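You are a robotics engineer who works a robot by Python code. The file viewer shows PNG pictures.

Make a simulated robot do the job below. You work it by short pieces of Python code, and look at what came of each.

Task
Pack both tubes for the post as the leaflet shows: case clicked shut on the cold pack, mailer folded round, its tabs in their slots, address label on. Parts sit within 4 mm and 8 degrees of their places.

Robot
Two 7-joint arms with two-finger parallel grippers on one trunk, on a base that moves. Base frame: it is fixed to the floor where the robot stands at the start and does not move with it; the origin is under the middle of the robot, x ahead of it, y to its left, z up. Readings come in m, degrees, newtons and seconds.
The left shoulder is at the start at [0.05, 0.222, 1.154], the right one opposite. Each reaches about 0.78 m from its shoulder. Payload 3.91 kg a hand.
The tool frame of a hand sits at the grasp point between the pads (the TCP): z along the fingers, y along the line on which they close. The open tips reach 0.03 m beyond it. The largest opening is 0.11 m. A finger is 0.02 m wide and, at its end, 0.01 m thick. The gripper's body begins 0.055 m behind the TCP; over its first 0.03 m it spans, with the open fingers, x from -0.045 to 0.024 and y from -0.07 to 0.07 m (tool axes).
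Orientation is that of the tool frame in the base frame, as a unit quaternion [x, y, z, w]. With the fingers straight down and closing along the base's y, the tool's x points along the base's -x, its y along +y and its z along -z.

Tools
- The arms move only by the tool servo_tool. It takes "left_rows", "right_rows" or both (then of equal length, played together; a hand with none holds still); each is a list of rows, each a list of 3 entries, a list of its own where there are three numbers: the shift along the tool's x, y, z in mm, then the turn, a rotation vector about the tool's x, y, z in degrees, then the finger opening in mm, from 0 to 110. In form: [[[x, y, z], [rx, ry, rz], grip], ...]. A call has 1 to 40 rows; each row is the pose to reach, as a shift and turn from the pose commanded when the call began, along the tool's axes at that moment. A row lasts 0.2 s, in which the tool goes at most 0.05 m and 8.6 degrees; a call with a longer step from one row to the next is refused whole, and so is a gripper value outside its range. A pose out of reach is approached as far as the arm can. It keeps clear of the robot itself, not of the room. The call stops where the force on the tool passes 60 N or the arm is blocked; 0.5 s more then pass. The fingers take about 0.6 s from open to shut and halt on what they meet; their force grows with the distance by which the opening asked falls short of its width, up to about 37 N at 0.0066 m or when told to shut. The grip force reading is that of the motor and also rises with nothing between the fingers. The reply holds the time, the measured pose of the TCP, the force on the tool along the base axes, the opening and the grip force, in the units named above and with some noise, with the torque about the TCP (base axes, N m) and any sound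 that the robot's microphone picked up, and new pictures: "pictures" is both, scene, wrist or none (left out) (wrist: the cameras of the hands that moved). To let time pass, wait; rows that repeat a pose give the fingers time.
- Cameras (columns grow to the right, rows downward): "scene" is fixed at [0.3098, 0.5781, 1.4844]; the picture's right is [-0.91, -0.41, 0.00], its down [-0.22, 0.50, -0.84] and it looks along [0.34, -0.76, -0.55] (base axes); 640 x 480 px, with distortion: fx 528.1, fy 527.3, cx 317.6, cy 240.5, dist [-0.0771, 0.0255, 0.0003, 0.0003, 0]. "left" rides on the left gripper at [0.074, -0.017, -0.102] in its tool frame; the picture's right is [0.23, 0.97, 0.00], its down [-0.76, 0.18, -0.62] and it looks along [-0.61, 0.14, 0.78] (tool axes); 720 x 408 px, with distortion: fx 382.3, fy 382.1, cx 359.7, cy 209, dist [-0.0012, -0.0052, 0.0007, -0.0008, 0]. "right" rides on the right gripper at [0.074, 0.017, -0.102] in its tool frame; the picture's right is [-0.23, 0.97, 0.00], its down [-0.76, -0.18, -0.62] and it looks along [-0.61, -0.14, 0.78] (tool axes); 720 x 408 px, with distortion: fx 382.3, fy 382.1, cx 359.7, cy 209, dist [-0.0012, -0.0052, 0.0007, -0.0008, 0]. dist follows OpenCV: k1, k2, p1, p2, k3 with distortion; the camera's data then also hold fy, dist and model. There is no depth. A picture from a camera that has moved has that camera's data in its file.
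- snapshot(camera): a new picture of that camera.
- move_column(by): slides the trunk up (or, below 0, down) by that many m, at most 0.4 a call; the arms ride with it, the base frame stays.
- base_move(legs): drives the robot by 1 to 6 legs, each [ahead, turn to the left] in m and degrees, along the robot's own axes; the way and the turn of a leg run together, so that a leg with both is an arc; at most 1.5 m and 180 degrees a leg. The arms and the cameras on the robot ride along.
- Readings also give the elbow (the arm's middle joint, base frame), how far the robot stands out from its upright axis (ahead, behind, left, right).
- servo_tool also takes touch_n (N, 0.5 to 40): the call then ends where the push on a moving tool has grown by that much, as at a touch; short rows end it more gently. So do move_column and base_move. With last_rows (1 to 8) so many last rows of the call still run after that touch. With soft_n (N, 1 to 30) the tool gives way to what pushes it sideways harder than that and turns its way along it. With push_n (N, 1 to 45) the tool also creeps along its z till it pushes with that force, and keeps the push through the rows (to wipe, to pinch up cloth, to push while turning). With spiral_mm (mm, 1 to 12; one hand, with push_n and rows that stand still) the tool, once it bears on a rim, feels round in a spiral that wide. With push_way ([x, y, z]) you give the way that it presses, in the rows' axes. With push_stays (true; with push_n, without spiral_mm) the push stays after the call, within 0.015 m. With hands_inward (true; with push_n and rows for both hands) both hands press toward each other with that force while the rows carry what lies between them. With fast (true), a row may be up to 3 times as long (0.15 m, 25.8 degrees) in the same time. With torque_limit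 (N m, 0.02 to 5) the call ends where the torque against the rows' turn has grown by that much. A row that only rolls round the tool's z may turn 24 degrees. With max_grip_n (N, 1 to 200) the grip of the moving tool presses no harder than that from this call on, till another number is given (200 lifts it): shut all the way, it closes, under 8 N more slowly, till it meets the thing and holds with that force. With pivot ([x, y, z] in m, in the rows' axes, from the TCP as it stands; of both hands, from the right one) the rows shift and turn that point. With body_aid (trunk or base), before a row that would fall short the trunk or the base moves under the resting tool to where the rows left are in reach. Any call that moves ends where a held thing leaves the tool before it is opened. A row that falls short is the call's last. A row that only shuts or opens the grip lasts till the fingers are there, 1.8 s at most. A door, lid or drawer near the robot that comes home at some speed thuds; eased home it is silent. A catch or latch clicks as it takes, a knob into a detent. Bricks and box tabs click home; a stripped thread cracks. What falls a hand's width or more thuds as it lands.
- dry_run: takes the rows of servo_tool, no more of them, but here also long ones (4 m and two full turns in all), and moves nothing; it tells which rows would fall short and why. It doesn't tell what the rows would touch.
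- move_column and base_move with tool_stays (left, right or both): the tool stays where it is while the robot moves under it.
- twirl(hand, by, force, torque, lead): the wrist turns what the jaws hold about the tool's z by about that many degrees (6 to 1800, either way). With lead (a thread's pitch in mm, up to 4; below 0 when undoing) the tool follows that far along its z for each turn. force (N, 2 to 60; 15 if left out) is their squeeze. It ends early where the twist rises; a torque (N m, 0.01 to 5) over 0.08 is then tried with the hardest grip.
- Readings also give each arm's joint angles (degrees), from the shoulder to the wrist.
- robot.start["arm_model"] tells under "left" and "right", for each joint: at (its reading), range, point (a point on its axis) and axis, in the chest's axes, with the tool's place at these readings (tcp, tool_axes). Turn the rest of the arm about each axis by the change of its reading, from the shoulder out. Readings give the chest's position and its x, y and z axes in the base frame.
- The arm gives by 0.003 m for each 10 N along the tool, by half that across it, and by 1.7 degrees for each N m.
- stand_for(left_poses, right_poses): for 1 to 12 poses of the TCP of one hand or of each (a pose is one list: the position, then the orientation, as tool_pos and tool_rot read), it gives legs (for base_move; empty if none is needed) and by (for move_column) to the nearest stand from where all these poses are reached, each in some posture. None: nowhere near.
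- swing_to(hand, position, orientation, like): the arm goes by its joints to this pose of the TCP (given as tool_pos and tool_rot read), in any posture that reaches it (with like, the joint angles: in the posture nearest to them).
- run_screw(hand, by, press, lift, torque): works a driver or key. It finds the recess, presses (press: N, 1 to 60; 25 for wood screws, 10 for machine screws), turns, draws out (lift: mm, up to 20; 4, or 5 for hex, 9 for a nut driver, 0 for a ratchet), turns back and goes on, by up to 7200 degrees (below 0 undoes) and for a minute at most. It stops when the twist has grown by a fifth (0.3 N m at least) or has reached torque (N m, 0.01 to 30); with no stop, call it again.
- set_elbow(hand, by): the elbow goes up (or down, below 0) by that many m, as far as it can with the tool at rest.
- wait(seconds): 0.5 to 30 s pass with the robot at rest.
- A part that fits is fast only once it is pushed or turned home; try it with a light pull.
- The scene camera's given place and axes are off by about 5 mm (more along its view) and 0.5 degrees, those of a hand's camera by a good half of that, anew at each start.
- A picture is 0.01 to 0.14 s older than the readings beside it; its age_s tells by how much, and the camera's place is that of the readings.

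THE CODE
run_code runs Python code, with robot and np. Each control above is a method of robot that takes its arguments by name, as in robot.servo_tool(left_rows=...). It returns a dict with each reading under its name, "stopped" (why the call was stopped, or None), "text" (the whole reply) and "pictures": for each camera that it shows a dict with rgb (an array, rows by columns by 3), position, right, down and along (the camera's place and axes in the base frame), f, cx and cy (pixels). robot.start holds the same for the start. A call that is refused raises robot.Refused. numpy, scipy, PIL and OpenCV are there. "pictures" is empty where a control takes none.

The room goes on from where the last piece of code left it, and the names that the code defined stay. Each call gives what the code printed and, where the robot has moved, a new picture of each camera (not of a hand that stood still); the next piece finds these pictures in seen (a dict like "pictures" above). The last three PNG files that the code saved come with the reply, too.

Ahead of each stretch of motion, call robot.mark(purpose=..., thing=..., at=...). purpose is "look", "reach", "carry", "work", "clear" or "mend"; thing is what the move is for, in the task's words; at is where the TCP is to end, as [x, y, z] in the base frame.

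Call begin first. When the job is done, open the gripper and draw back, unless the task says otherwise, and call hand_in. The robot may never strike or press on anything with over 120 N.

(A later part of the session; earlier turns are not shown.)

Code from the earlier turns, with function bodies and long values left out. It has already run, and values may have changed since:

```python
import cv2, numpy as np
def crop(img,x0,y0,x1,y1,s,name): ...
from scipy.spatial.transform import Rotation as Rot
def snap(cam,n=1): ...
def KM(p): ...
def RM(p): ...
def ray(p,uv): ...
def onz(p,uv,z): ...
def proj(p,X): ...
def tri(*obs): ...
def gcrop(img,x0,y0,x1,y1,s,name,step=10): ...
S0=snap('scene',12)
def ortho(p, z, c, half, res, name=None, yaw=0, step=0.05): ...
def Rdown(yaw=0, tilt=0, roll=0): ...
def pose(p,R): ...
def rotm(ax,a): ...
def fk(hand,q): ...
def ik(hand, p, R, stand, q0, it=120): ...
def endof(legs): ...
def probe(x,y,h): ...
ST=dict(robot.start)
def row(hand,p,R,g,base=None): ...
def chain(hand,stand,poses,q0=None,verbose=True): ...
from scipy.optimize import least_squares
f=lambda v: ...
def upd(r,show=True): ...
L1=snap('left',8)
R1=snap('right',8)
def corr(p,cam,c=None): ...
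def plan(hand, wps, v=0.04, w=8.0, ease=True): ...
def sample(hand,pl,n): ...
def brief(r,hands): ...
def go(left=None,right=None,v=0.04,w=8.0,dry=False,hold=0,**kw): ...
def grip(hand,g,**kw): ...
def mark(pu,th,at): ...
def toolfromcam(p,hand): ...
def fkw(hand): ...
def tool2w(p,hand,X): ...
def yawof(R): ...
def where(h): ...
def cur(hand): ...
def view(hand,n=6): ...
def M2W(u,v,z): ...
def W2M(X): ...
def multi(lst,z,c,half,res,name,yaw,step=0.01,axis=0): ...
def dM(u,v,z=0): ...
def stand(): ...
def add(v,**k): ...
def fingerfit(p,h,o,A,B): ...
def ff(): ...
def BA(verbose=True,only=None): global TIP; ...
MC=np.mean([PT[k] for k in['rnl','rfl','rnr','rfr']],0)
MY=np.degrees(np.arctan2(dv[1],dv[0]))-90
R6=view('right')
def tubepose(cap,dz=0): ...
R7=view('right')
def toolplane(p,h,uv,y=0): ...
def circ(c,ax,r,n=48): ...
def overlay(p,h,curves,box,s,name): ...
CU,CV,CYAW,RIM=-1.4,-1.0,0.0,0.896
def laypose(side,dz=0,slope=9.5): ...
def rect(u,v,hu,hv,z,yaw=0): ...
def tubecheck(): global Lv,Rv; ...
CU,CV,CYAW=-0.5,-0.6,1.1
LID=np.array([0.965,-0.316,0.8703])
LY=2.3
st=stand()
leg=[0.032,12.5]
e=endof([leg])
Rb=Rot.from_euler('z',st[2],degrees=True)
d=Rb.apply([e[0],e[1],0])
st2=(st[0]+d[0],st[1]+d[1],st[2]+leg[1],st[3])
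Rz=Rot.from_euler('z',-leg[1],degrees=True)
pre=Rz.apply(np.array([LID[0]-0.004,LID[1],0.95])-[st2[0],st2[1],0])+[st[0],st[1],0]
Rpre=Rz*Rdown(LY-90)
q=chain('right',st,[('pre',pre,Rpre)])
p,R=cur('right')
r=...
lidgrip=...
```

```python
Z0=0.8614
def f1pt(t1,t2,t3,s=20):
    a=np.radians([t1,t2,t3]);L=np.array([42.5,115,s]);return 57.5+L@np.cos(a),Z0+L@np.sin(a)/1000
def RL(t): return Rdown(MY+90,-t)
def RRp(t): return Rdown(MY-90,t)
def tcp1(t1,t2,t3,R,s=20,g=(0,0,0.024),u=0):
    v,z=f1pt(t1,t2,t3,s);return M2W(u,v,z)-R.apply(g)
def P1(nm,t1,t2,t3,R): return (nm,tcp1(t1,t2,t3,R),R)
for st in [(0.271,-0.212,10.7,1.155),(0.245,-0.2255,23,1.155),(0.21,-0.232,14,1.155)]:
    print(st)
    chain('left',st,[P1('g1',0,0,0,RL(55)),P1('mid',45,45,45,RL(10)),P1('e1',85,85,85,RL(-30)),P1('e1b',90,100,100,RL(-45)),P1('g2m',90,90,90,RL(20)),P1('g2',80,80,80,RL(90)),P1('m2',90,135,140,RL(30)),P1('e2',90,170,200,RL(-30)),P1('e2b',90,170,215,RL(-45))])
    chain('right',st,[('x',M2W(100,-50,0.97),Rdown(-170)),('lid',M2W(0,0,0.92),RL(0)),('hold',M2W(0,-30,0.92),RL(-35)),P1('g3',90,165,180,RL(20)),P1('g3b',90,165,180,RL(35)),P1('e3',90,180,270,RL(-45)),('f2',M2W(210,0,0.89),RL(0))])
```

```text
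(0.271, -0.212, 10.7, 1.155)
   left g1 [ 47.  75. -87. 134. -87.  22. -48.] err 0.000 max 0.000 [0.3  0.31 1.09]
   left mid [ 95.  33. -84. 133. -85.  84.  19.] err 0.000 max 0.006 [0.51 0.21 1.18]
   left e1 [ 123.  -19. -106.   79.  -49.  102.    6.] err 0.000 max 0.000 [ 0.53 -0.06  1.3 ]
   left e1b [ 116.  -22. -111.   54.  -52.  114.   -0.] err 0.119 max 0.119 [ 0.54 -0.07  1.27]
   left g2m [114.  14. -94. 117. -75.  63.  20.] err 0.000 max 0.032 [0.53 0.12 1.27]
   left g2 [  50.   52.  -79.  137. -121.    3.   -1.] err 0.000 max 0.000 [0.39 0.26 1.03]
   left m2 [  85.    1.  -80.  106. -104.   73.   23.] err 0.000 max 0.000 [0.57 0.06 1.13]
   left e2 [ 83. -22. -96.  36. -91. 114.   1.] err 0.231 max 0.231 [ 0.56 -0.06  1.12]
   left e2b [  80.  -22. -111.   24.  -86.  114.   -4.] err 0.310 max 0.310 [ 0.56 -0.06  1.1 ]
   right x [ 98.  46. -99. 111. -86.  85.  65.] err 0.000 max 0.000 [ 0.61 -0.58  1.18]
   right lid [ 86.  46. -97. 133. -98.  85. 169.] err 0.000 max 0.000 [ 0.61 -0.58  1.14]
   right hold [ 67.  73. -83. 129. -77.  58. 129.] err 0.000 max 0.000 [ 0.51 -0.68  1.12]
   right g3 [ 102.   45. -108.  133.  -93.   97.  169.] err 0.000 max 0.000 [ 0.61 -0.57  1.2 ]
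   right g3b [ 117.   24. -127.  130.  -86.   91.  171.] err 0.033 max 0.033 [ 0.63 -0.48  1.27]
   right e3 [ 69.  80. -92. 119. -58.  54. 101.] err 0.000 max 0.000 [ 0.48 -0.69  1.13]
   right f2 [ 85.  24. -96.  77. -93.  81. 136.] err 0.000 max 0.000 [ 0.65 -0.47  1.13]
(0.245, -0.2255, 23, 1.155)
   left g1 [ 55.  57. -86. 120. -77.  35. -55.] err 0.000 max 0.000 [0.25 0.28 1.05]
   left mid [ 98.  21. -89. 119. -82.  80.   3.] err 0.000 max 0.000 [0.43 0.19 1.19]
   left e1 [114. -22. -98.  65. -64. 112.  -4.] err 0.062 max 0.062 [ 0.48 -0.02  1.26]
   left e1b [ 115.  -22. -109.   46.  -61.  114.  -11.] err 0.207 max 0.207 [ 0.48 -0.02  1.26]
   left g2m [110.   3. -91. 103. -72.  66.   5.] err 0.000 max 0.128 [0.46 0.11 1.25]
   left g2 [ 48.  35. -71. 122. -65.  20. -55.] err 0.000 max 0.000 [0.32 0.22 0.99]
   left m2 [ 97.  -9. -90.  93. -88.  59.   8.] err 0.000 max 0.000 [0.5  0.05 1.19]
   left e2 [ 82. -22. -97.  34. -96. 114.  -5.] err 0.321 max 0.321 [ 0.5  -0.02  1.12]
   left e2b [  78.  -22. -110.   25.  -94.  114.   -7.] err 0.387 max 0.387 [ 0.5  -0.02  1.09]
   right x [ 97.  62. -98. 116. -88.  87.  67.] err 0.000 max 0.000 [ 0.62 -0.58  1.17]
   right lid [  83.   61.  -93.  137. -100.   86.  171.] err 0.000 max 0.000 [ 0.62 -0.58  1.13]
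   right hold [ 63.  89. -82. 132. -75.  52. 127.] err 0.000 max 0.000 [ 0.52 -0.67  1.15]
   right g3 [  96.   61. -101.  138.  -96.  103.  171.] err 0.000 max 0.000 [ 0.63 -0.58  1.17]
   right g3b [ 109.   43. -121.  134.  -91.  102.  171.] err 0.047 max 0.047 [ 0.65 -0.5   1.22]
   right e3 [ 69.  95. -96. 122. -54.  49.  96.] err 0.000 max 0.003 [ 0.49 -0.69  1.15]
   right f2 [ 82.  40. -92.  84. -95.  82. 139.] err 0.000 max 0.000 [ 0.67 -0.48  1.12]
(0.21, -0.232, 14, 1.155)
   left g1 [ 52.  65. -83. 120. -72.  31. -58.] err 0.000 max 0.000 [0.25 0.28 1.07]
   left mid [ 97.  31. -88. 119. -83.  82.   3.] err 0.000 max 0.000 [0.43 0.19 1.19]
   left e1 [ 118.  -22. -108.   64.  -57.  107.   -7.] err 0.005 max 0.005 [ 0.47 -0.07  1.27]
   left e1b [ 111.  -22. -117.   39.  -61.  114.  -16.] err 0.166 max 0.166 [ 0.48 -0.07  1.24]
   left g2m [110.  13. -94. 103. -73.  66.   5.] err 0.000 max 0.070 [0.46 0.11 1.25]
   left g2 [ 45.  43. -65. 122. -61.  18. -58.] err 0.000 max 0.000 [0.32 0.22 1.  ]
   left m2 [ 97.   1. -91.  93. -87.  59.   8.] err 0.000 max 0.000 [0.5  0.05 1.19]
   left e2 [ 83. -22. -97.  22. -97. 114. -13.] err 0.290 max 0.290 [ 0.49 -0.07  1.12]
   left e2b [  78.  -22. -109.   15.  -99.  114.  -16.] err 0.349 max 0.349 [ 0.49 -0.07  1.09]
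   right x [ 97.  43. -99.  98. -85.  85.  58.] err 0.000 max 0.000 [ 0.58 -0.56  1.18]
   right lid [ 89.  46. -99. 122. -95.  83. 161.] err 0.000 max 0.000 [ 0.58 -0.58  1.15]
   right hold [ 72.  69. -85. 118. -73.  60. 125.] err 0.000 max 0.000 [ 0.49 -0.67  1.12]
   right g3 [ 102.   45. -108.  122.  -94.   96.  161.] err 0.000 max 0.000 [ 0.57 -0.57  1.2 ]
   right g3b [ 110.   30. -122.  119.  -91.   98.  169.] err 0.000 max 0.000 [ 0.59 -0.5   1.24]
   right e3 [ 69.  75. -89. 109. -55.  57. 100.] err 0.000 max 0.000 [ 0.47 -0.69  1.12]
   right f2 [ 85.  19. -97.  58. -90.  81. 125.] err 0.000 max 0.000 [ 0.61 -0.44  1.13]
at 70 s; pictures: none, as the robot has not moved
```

```python
lidT=lidgrip[1].inv().apply(np.array([0,0,0.8703-lidgrip[0][2]])+Rot.from_euler('z',yawof(lidgrip[1])+90,degrees=True).apply([-0.0002,0.0003,0]))
Rlid=Rot.from_euler('z',MY+CYAW-(yawof(lidgrip[1])+90)-0.1,degrees=True)*lidgrip[1]
def lidpose(ztop): return M2W(CU,CV,ztop)-Rlid.apply(lidT)
mark('carry','lid',lidpose(RIM+0.002))
p,R=cur('right')
go(right=[(p+[-0.003,0,0.03],R,35),(p+[-0.06,0.01,0.07],R,35)])
r=upd(robot.base_move(legs=[[-0.038,-19.5]]),False);print(stand())
go(right=[(lidpose(RIM+0.05)+[0.04,-0.03,0],Rlid,35),(lidpose(RIM+0.03),Rlid,35),(lidpose(RIM+0.020),Rlid,35)],left=[([0.595,-0.08,1.02],Rdown(90,-68),85),([0.595,-0.08,1.015],Rdown(90,-70),85)])
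def lidcheck():
    global Rv,Lv
    Rv=view('right');Lv=view('left');p,R=cur('right');c=W2M(p+R.apply(lidT));y=yawof(R)+90+0.1-MY;print('lid top',c,'yaw',y)
    cs=[rect(CU,CV,27,48,RIM,CYAW),rect(CU,CV,27,48,RIM-0.021,CYAW),rect(c[0],c[1],29.3,50.15,c[2]/1000,y),rect(c[0],c[1],29.3,50.15,c[2]/1000-0.010,y),rect(0,0,29.7,52.8,MC[2])]
    overlay(Rv,'right',cs,(190,0,470,130),5,'a.png')
    uv=proj(corr(Lv,'left'),M2W(0,0,0.89))[0].astype(int)
    overlay(Lv,'left',cs,(uv[0]-70,max(0,uv[1]-70),uv[0]+70,uv[1]+80),7,'b.png')
lidcheck()
```

```text
t 70.9 stopped: None
  right pos [0.9048, -0.3069, 0.9649] rot [0.694, 0.72, 0.0, 0.002] F [0.2, 0.2, -0.6] T [0.0, 0.0, -0.04] open 0.058 gf 21.7 q [100.1, 51.4, -106.0, 79.0, -82.6, 83.4, -42.8]
  > right joints allow a turn about the tool's z of: [210.0, -130.0]
(0.2649, -0.2115, 3.7, 1.155)
t 74.7 stopped: None
  left pos [0.596, -0.0803, 1.0144] rot [-0.578, 0.581, -0.406, -0.406] F [0.4, 0.6, 0.2] T [0.0, -0.04, -0.02] open 0.0834 gf 0.0 q [59.5, 70.7, -71.3, 122.3, -38.8, 45.3, -74.4]
  right pos [0.5947, -0.293, 0.9355] rot [0.577, 0.817, -0.001, 0.001] F [0.2, 0.1, 0.3] T [0.0, 0.04, 0.01] open 0.058 gf 21.7 q [98.1, 36.5, -104.7, 126.1, -90.6, 78.3, -17.2]
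  > left joints allow a turn about the tool's z of: [120.0, -280.0]
  > right joints allow a turn about the tool's z of: [190.0, -150.0]
lid top [ -1.4  -2.2 912.1] yaw 0.9741280415740263
at 75 s; pictures: scene, right, left, a.png, b.png
```

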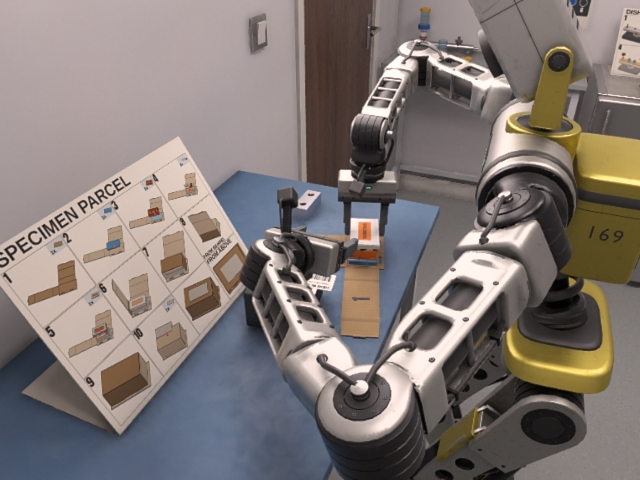

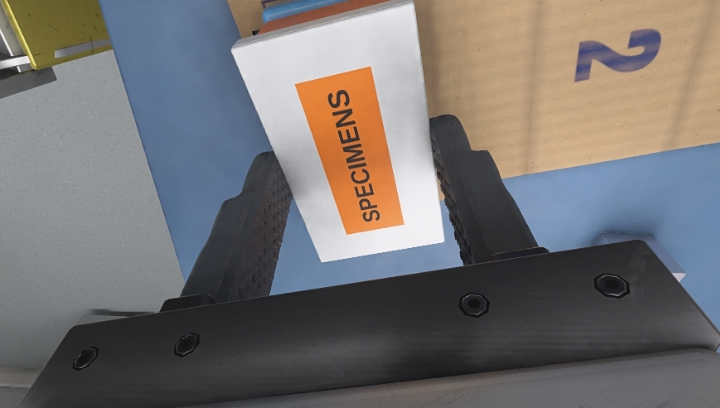

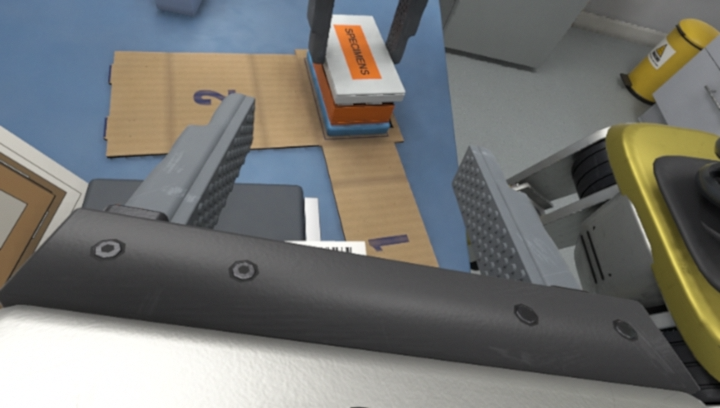

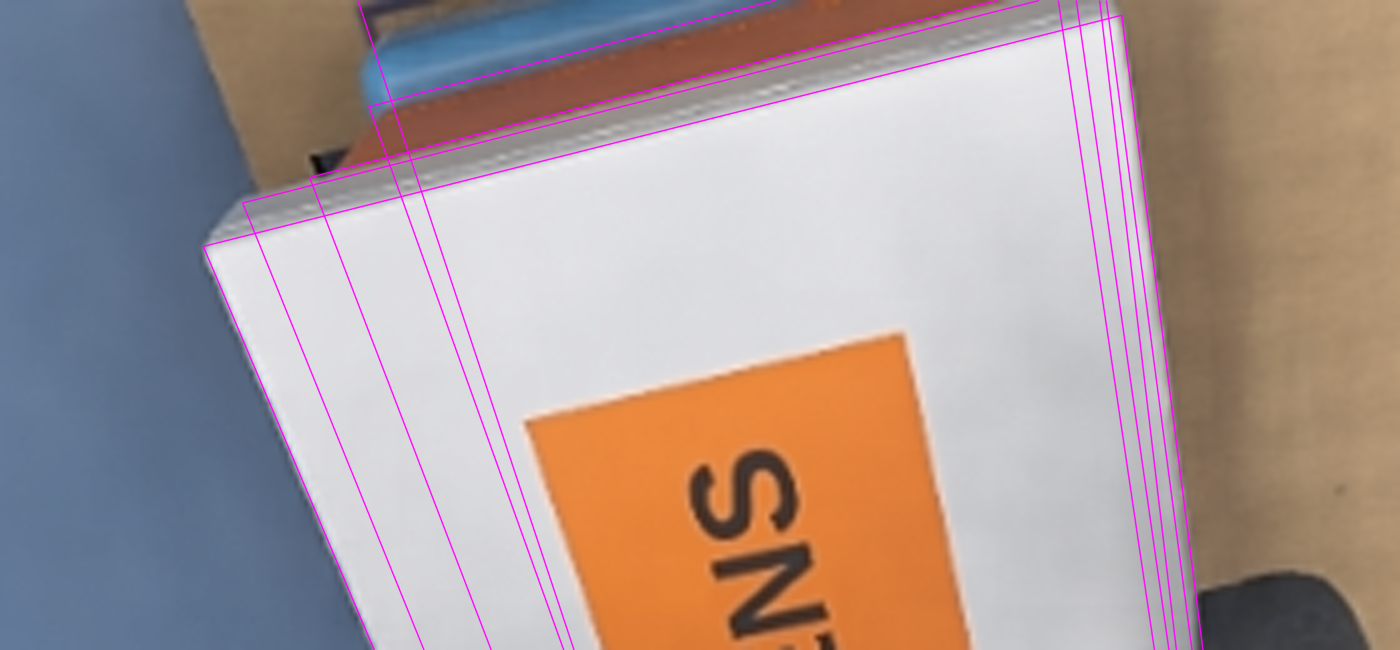

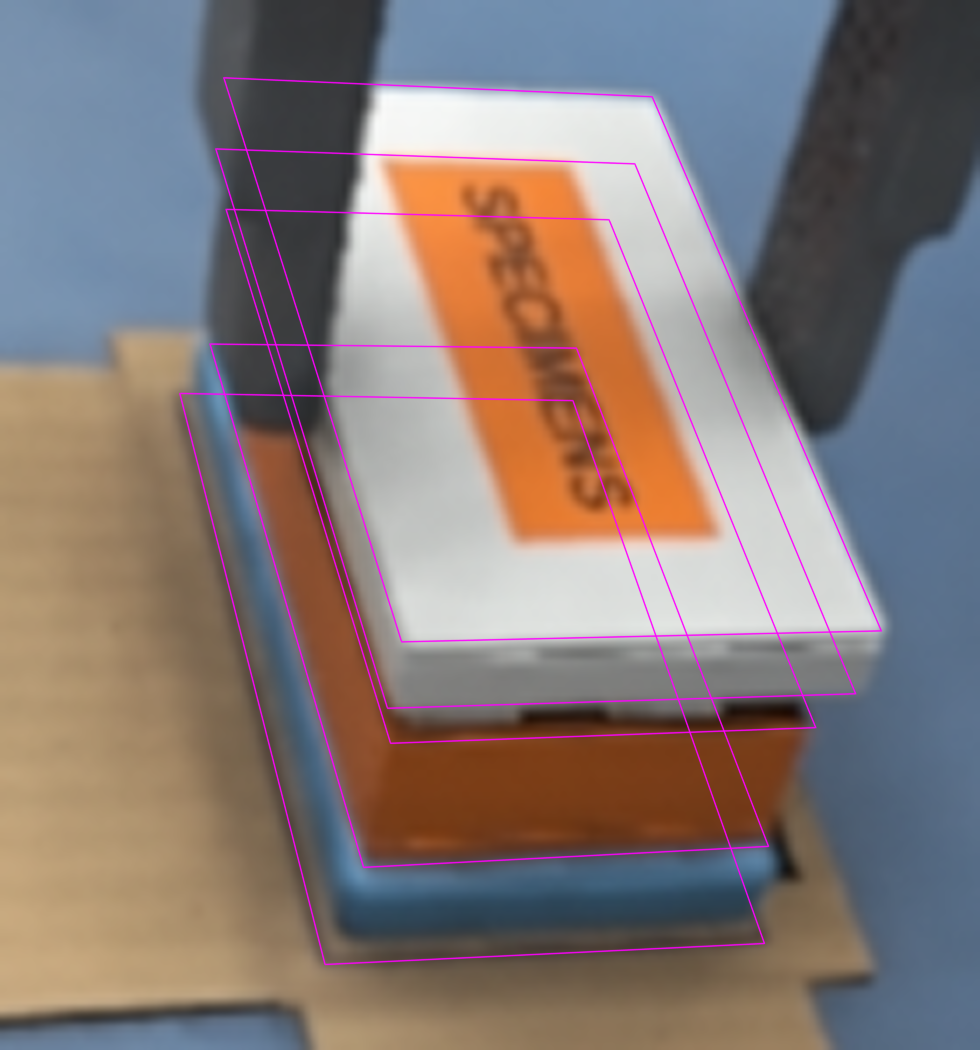

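```python
CU,CV=0.1,-1.0
p,R=cur('right')
go(right=[(p+dM(1.6,1.0,-4),Rot.from_euler('z',0.1,degrees=True)*R,35)],v=0.003)
lidcheck()
```

```text
t 75.4 stopped: None
  right pos [0.595, -0.2902, 0.9336] rot [0.577, 0.817, -0.001, 0.001] F [0.8, -0.8, -0.4] T [0.01, -0.01, 0.02] open 0.058 gf 22.2 q [97.7, 36.0, -104.9, 125.7, -90.9, 78.1, -17.1]
  > right joints allow a turn about the tool's z of: [190.0, -150.0]
lid top [ -0.4   0.  910.3] yaw 0.9358099072957557
at 75 s; pictures: scene, a.png, b.png
```

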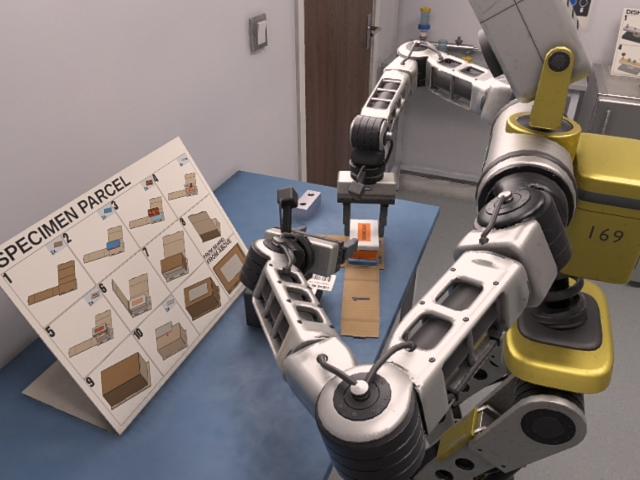

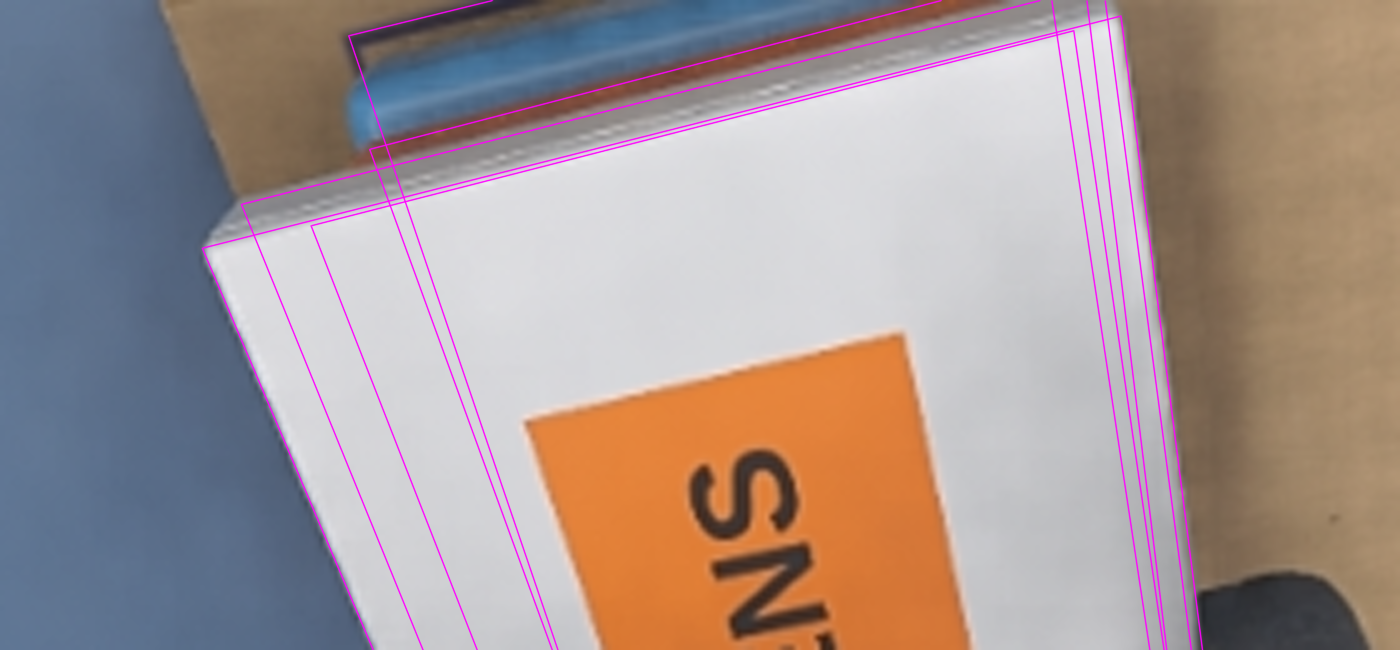

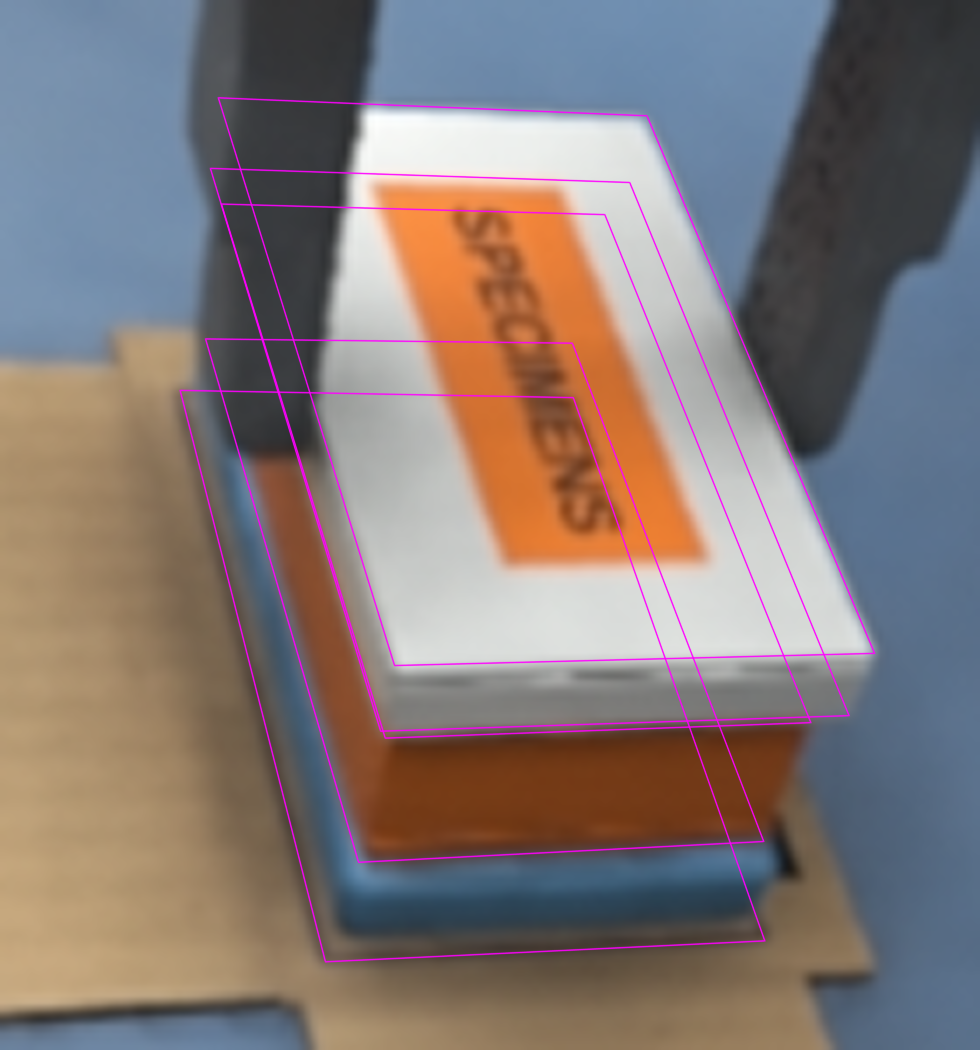

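```python
p,R=cur('right')
go(right=[(p+dM(0.2,-1.0,-2),R,35),(p+dM(0.2,-1.0,-14),R,35)],v=0.0015,touch_n=3)
lidcheck()
```

```text
t 77.3 stopped: stopped in row 7 (right hand): the force on the tool changed by as much as was asked; the commanded pose now lies on the row's line, as far along as the tool got
  right pos [0.5958, -0.2922, 0.9306] rot [0.577, 0.817, -0.002, 0.001] F [-0.3, -0.2, 0.1] T [-0.08, 0.01, -0.02] open 0.058 gf 21.7 q [97.3, 36.0, -105.2, 125.3, -91.5, 77.9, -17.4]
  > right joints allow a turn about the tool's z of: [190.0, -150.0]
  > stopped in row 7 (right hand): the force on the tool changed by as much as was asked; the commanded pose now lies on the row's line, as far along as the tool got
lid top [  0.1  -2.  906.4] yaw 0.9977691505248671
at 77 s; pictures: scene, right, a.png, b.png
```

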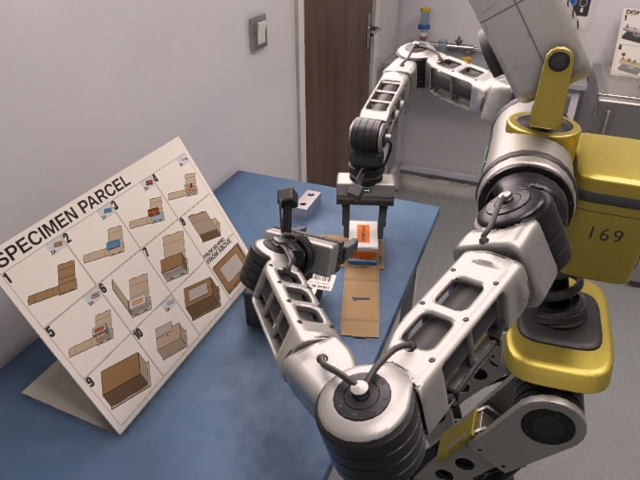

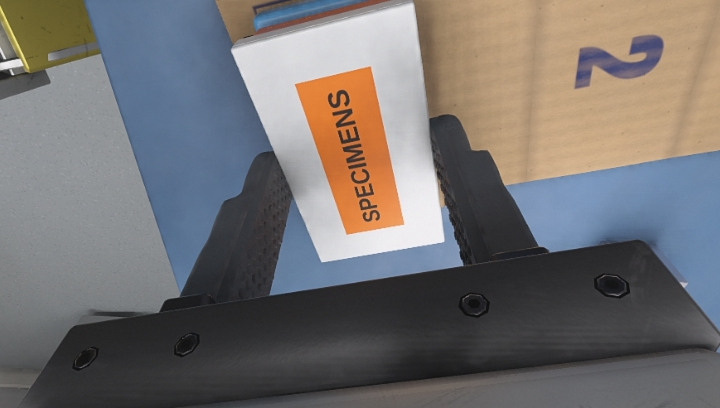

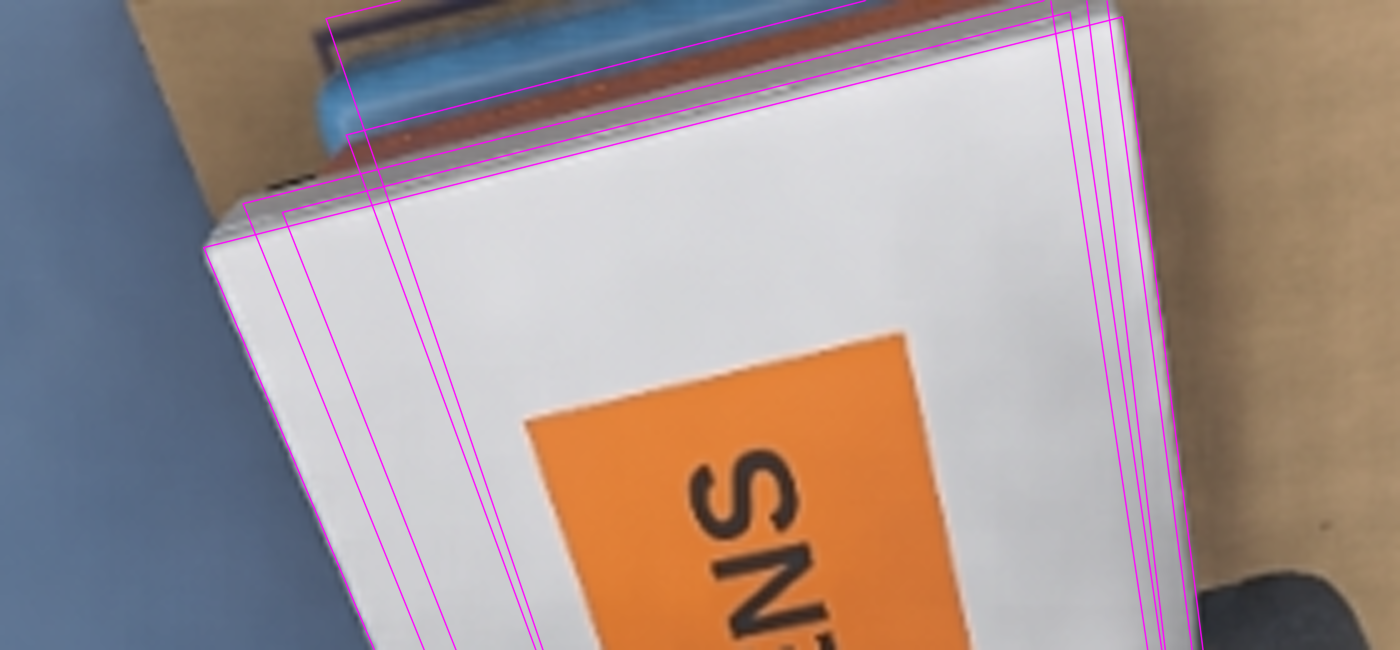

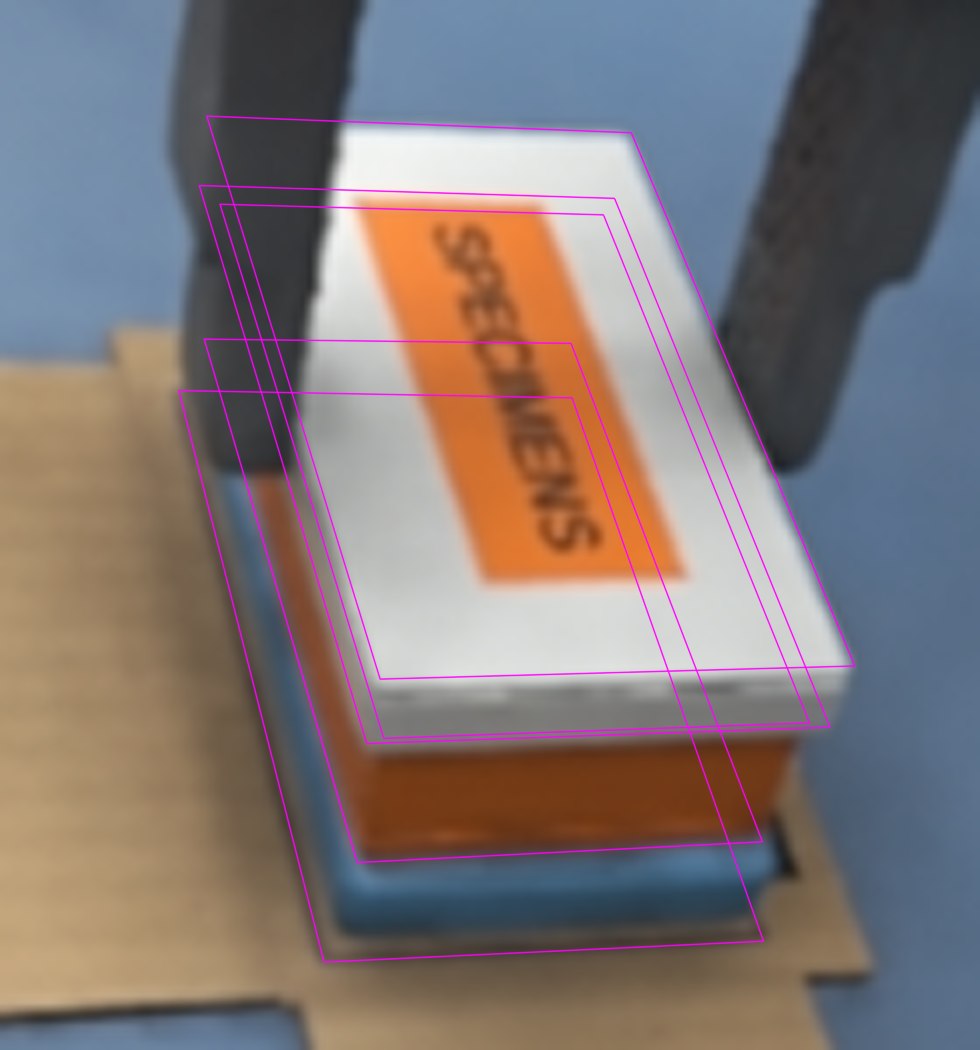

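```python
p,R=cur('right')
go(right=[(p+dM(-1.1,-0.4,0.8),R,35),(p+dM(-1.1,-0.4,-10),R,35)],v=0.0012,touch_n=4)
lidcheck()
```

```text
t 78.9 stopped: stopped in row 5 (right hand): the force on the tool changed by as much as was asked; the commanded pose now lies on the row's line, as far along as the tool got
  right pos [0.5958, -0.2925, 0.9306] rot [0.577, 0.817, -0.001, 0.002] F [0.0, -0.6, 0.7] T [-0.03, -0.01, -0.03] open 0.058 gf 22.1 q [97.2, 36.1, -105.2, 125.3, -91.5, 78.0, -17.4]
  > right joints allow a turn about the tool's z of: [190.0, -150.0]
  > stopped in row 5 (right hand): the force on the tool changed by as much as was asked; the commanded pose now lies on the row's line, as far along as the tool got
lid top [  0.   -2.2 906.4] yaw 0.9989198529967993
at 79 s; pictures: scene, a.png, b.png
```

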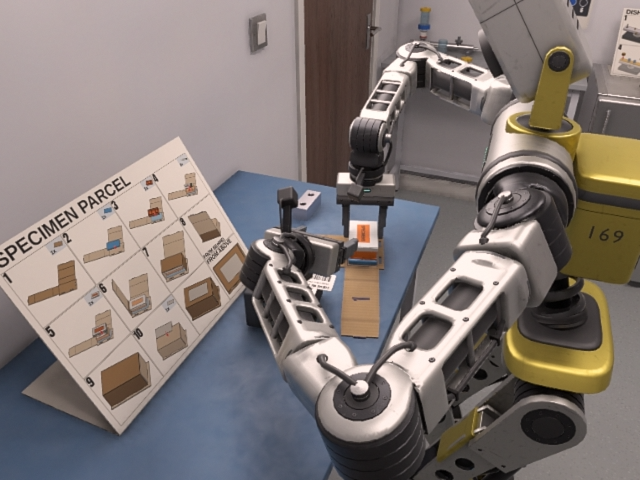

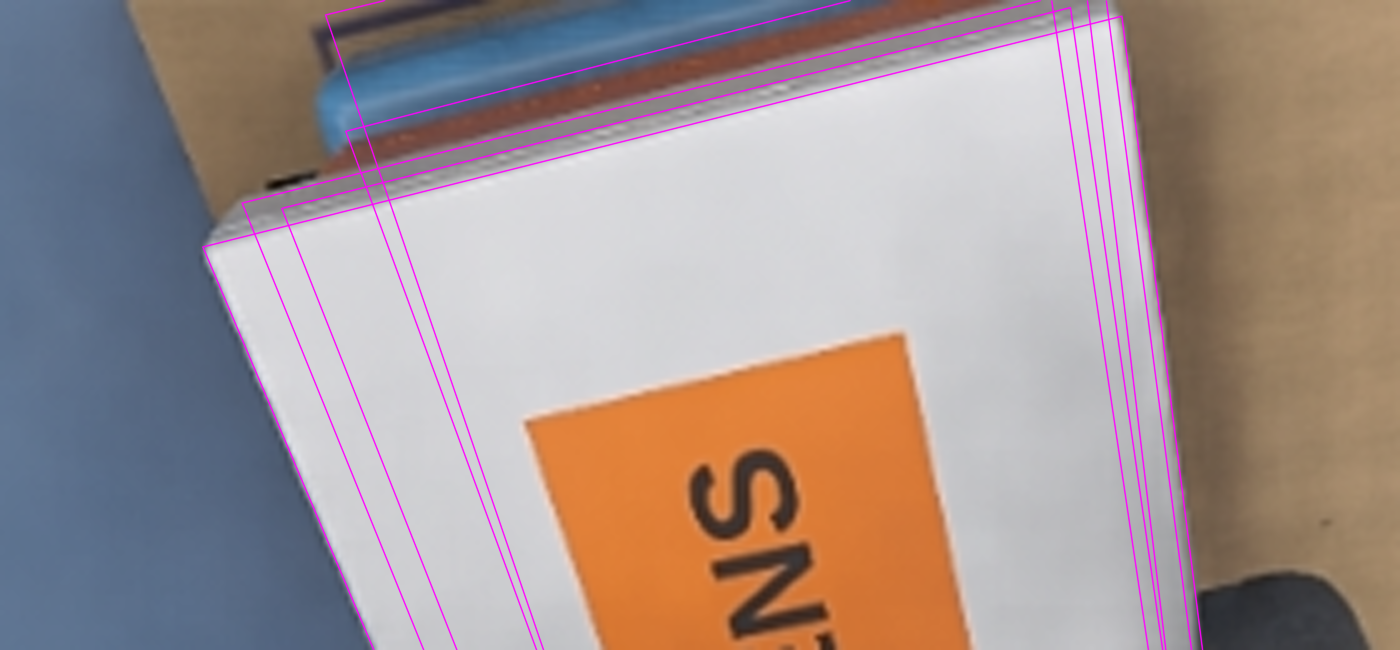

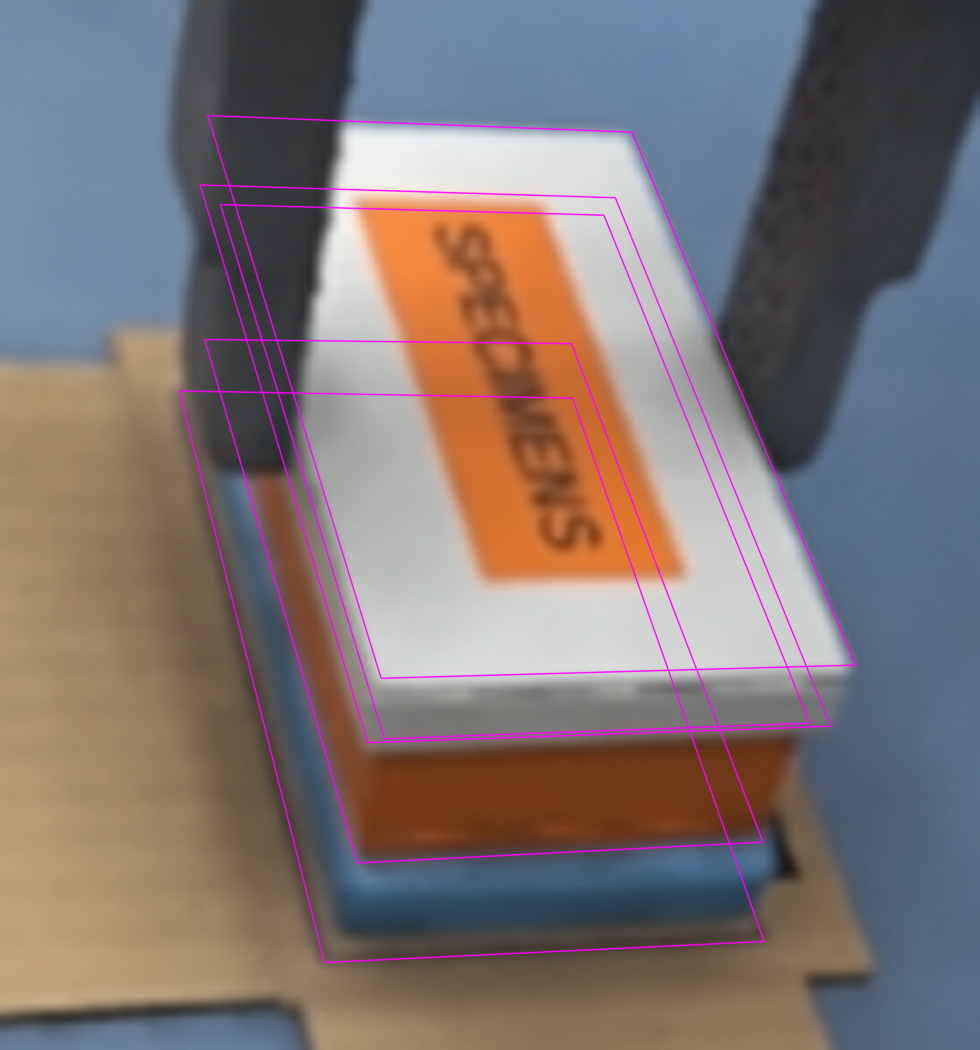

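```python
p,R=cur('right')
go(right=[(p+dM(-0.5,0,2.5),R,35),(p+dM(-1.5,-0.3,2.5),R,35),(p+dM(-1.5,-0.3,-10),R,35)],v=0.0012,touch_n=4)
lidcheck()
```

```text
t 81.0 stopped: stopped in row 8 (right hand): the force on the tool changed by as much as was asked; the commanded pose now lies on the row's line, as far along as the tool got
  right pos [0.5962, -0.2929, 0.9304] rot [0.577, 0.817, -0.001, 0.002] F [-0.2, 0.1, 0.4] T [-0.01, -0.03, -0.02] open 0.058 gf 21.7 q [97.2, 36.3, -105.1, 125.7, -91.6, 78.0, -17.3]
  > right joints allow a turn about the tool's z of: [190.0, -150.0]
  > stopped in row 8 (right hand): the force on the tool changed by as much as was asked; the commanded pose now lies on the row's line, as far along as the tool got
lid top [ -0.5  -2.5 906.3] yaw 0.9619084865250827
at 81 s; pictures: scene, a.png, b.png
```

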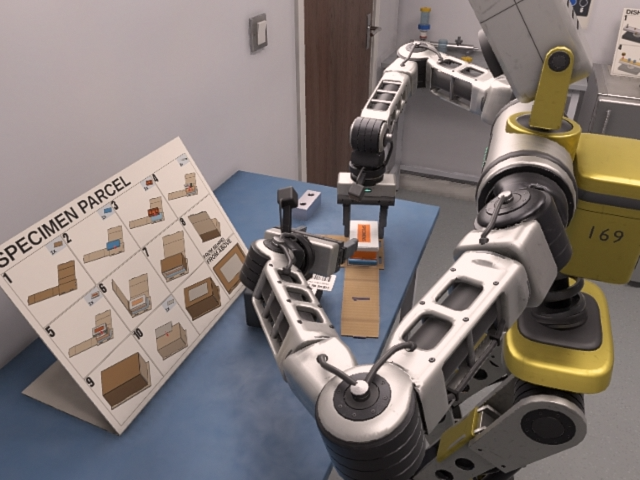

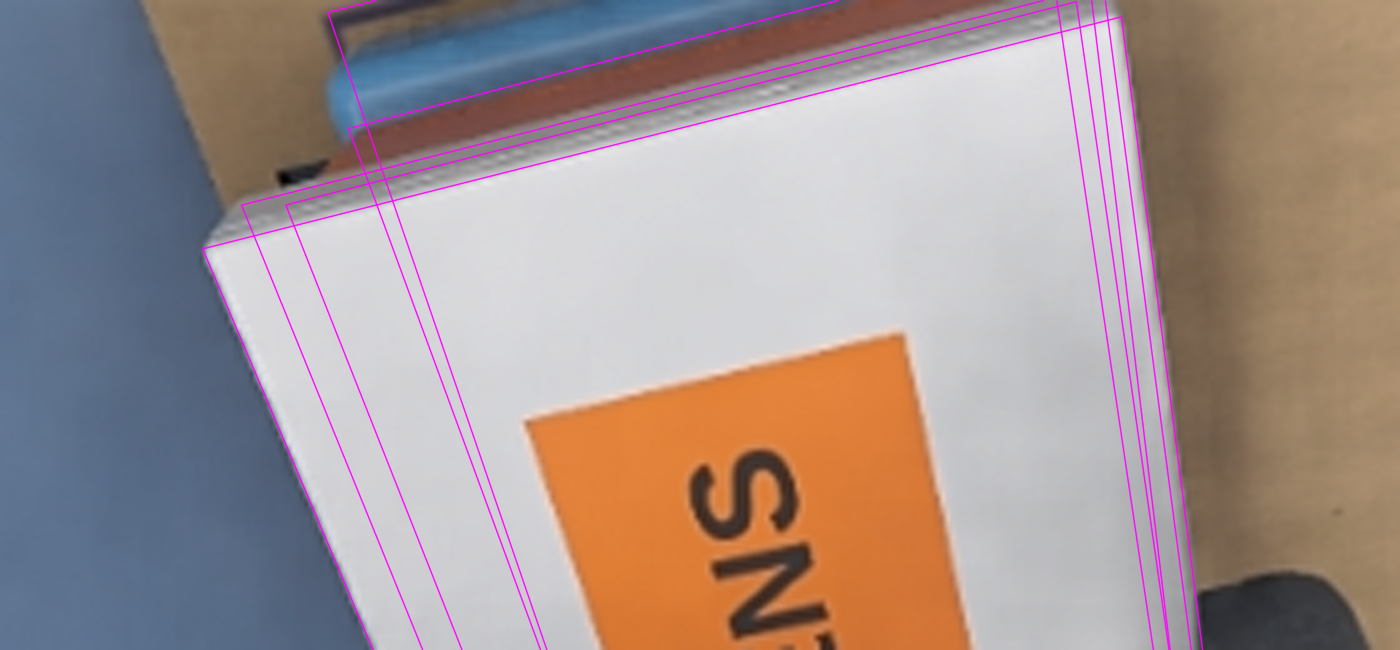

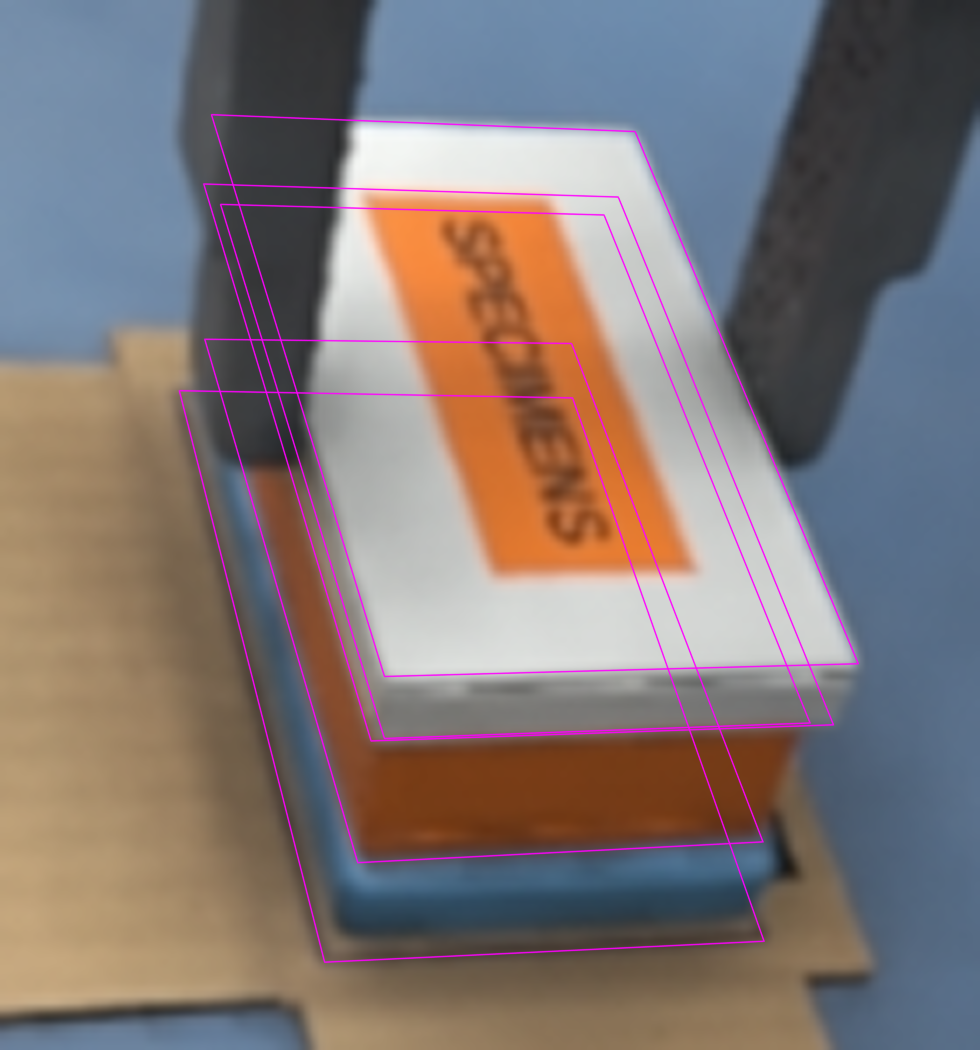

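```python
from scipy.ndimage import map_coordinates,gaussian_filter1d
def edgepts(p,h,A,B,ch,sign=0,n=14,w=3.0,rng=(0.08,0.92)):
    pc=corr(p,h);img=p['rgb'].astype(float)@np.array(ch,float);out=[]
    for s in np.linspace(*rng,n):
        a,b=proj(pc,[A+(B-A)*s,A+(B-A)*(s+0.01)]);t=(b-a)/np.linalg.norm(b-a);nn=np.array([-t[1],t[0]])
        o=np.arange(-w-2,w+2.01,0.1);pts=a+o[:,None,None]*nn+np.arange(-1.5,1.6,0.5)[None,:,None]*t
        if pts.min()<0.5 or pts[...,0].max()>img.shape[1]-1 or pts[...,1].max()>img.shape[0]-1: continue
        pr=map_coordinates(img,[pts[...,1],pts[...,0]],order=1).mean(1);g=gaussian_filter1d(pr,6,order=1)
        g=np.abs(g) if sign==0 else g*sign;g[np.abs(o)>w]=0;k=g.argmax()
        if abs(o[k])<w-0.15: out.append(a+o[k]*nn)
    return np.array(out)
def linedist(pc,A,B,pts):
    a,b=proj(pc,[A,B]);t=(b-a)/np.linalg.norm(b-a);return (pts-a)@np.array([-t[1],t[0]])
def bx(x,a,b,c):
    # x: u,v,ztop(mm),yaw,rx,ry,hu,hv,h ; corner signs a,b ; c=0 top,1 bottom
    q=Rot.from_euler('zxy',x[3:6],degrees=True).apply([a*x[6],b*x[7],-c*x[8]]);return M2W(x[0]+q[0],x[1]+q[1],(x[2]+q[2])/1000)
OB=(1,0,-1);LU=(1,1,1);BL=(0,0.5,1)
def fitbox(items,x0,sig,name=None):
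    E=[]
    for p,h,c1,c2,ch,kw in items:
        pts=edgepts(p,h,bx(x0,*c1),bx(x0,*c2),ch,**kw)
        if len(pts): E.append((corr(p,h),c1,c2,pts))
    x0=np.array(x0,float)
    f=lambda x:np.r_[np.concatenate([linedist(pc,bx(x,*c1),bx(x,*c2),pts)/0.3 for pc,c1,c2,pts in E]),(x-x0)/sig]
    s=least_squares(f,x0,loss='soft_l1')
    print(name,s.x.round(2),[(round(linedist(pc,bx(s.x,*c1),bx(s.x,*c2),pts).mean(),2).item(),round(linedist(pc,bx(s.x,*c1),bx(s.x,*c2),pts).std(),2).item(),len(pts)) for pc,c1,c2,pts in E]);return s.x
top=[((1,1,0),(-1,1,0)),((-1,1,0),(-1,-1,0)),((-1,-1,0),(1,-1,0)),((1,-1,0),(1,1,0))]
t6,_=toolfromcam(R6,'right');c6=W2M(t6)
xc6=fitbox([(R6,'right',a,b,OB,{}) for a,b in top[1:]]+[(R6,'right',*top[0],LU,dict(w=2.5)),(R6,'right',(1,1,1),(-1,1,1),OB,{}),(R6,'right',(-1,1,0),(-1,1,1),(1,-1,0),{})],[c6[0]-0.2,c6[1]+0.8,c6[2]-20.2,0,0,0,26.9,47.9,21],[5,5,5,3,0.15,0.15,0.05,1,0.3],'case in hand')
print('TCP then',c6)
Rv=view('right',12);Lv=view('left',12);print('TCP now',W2M(cur('right')[0]))
xl=fitbox([(Rv,'right',a,b,BL,{}) for a,b in top]+[(Rv,'right',(1,1,1),(-1,1,1),BL,{}),(Rv,'right',(-1,1,0),(-1,1,1),BL,{})],[-0.5,-2.5,906.3,1,0,0,29.3,50.15,10.5],[5,5,5,3,0.3,0.3,0.05,1,2],'lid R')
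xc=fitbox([(Rv,'right',(1,1,1),(-1,1,1),OB,dict(n=30)),(Rv,'right',(-1,1,0),(-1,1,1),(1,-1,0),dict(rng=(0.6,0.95),n=6))],[0.1,-1,xl[2]-xl[8],1.1,0,0,*xc6[6:]],[5,5,.01,3,.01,.01,.01,.01,.01],'case R')
xl2=fitbox([(Lv,'left',*top[1],BL,{}),(Lv,'left',*top[2],LU,dict(rng=(.05,.6))),(Lv,'left',(1,1,1),(-1,1,1),BL,{}),(Lv,'left',(1,1,1),(1,-1,1),BL,dict(rng=(.03,.4))),(Lv,'left',(-1,1,0),(-1,1,1),OB,dict(n=4,rng=(.3,.7)))],xl,[5,5,.01,3,.01,.01,.5,.5,1],'lid L')
xc2=fitbox([(Lv,'left',(1,1,1),(-1,1,1),OB,{}),(Lv,'left',(1,1,1),(1,-1,1),OB,dict(rng=(.05,.7))),(Lv,'left',(-1,1,0),(-1,1,1),LU,dict(n=6,rng=(.25,.6))),(Lv,'left',(1,1,0),(1,1,1),BL,dict(n=6,rng=(.25,.8)))],xc,[5,5,.01,3,.01,.01,.5,.01,.01],'case L')
```

```text
case in hand [ -1.32  -1.09 896.88   0.09   0.21  -0.08  26.89  47.84  21.61] [(0.0, 0.11, 14), (-0.0, 0.05, 14), (0.0, 0.22, 14), (-0.02, 0.12, 14), (0.04, 0.06, 13), (0.02, 0.15, 14)]
TCP then [ -1.2  -1.8 917.1]
TCP now [ -0.3  -2.8 930.2]
lid R [ -0.5   -2.64 905.76   0.99   0.44   0.12  29.3   50.43  10.91] [(0.0, 0.17, 14), (-0.02, 0.17, 14), (0.0, 0.09, 14), (-0.14, 0.54, 14), (-0.0, 0.09, 12), (0.1, 0.42, 14)]
case R [  0.1   -1.48 894.85   0.97  -0.    -0.    26.89  47.84  21.61] [(0.0, 0.04, 16), (-0.0, 0.08, 6)]
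lid L [ -0.86  -3.23 905.76   0.97   0.44   0.12  29.33  50.62  10.59] [(0.0, 0.13, 14), (0.0, 0.07, 14), (-0.01, 0.11, 14), (-0.0, 0.06, 14), (-0.02, 0.05, 4)]
case L [ -0.75  -3.03 894.85   0.62  -0.     0.    26.92  47.84  21.61] [(0.03, 0.16, 14), (0.07, 0.1, 14), (-0.06, 0.28, 6), (0.88, 0.88, 4)]
at 81 s; pictures: none, as the robot has not moved
```

```python
def rel():
    global xl,xc,Rv,Lv
    Rv=view('right',8);p,R=cur('right');c=W2M(p+R.apply(lidT));y=yawof(R)+90+0.1-MY
    xl=fitbox([(Rv,'right',a,b,BL,{}) for a,b in top]+[(Rv,'right',(1,1,1),(-1,1,1),BL,{})],[c[0],c[1],c[2]-0.5,y,0.4,0.1,29.3,50.43,10.9],[5,5,5,3,0.3,0.3,0.01,.01,.01],'lid R')
    x0=[0.1,-1.3,894.9,1.0,0,0,*xc6[6:]]
    for i in range(2):
        x0=fitbox([(Rv,'right',(1,1,1),(-1,1,1),OB,dict(n=30,w=4.0)),(Rv,'right',(-1,1,0),(-1,1,1),(1,-1,0),dict(rng=(0.65,0.92),n=6,w=4.0))],x0,[5,5,.01,3,.01,.01,.01,.01,.01],'case R')
    xc=x0;print('lid - case',(xl-xc)[:4].round(2))
    gcrop(Rv['rgb'],200,0,430,80,6,'a.png')
p,R=cur('right')
go(right=[(p+dM(0.6,1.1,0.3),R,35)],v=0.0012)
rel()
```

```text
t 81.6 stopped: None
  right pos [0.5941, -0.2922, 0.9308] rot [0.577, 0.817, -0.001, 0.002] F [-0.5, -0.2, -0.8] T [-0.03, 0.01, -0.01] open 0.058 gf 21.8 q [97.2, 36.2, -105.1, 125.7, -91.6, 78.0, -17.1]
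  > right joints allow a turn about the tool's z of: [190.0, -150.0]
lid R [ -0.8   -1.   906.54   0.94   0.4    0.2   29.3   50.43  10.9 ] [(-0.0, 0.18, 13), (-0.01, 0.18, 14), (-0.0, 0.1, 14), (-0.16, 0.52, 14), (-0.0, 0.1, 11)]
case R [ -0.22  -0.81 894.9    0.91   0.     0.    26.89  47.84  21.61] [(0.0, 0.03, 20), (0.64, 1.2, 6)]
case R [ -0.2   -0.8  894.9    0.91   0.     0.    26.89  47.84  21.61] [(-0.0, 0.03, 19), (0.7, 1.27, 6)]
lid - case [-0.59 -0.19 11.64  0.03]
at 82 s; pictures: scene, a.png
```

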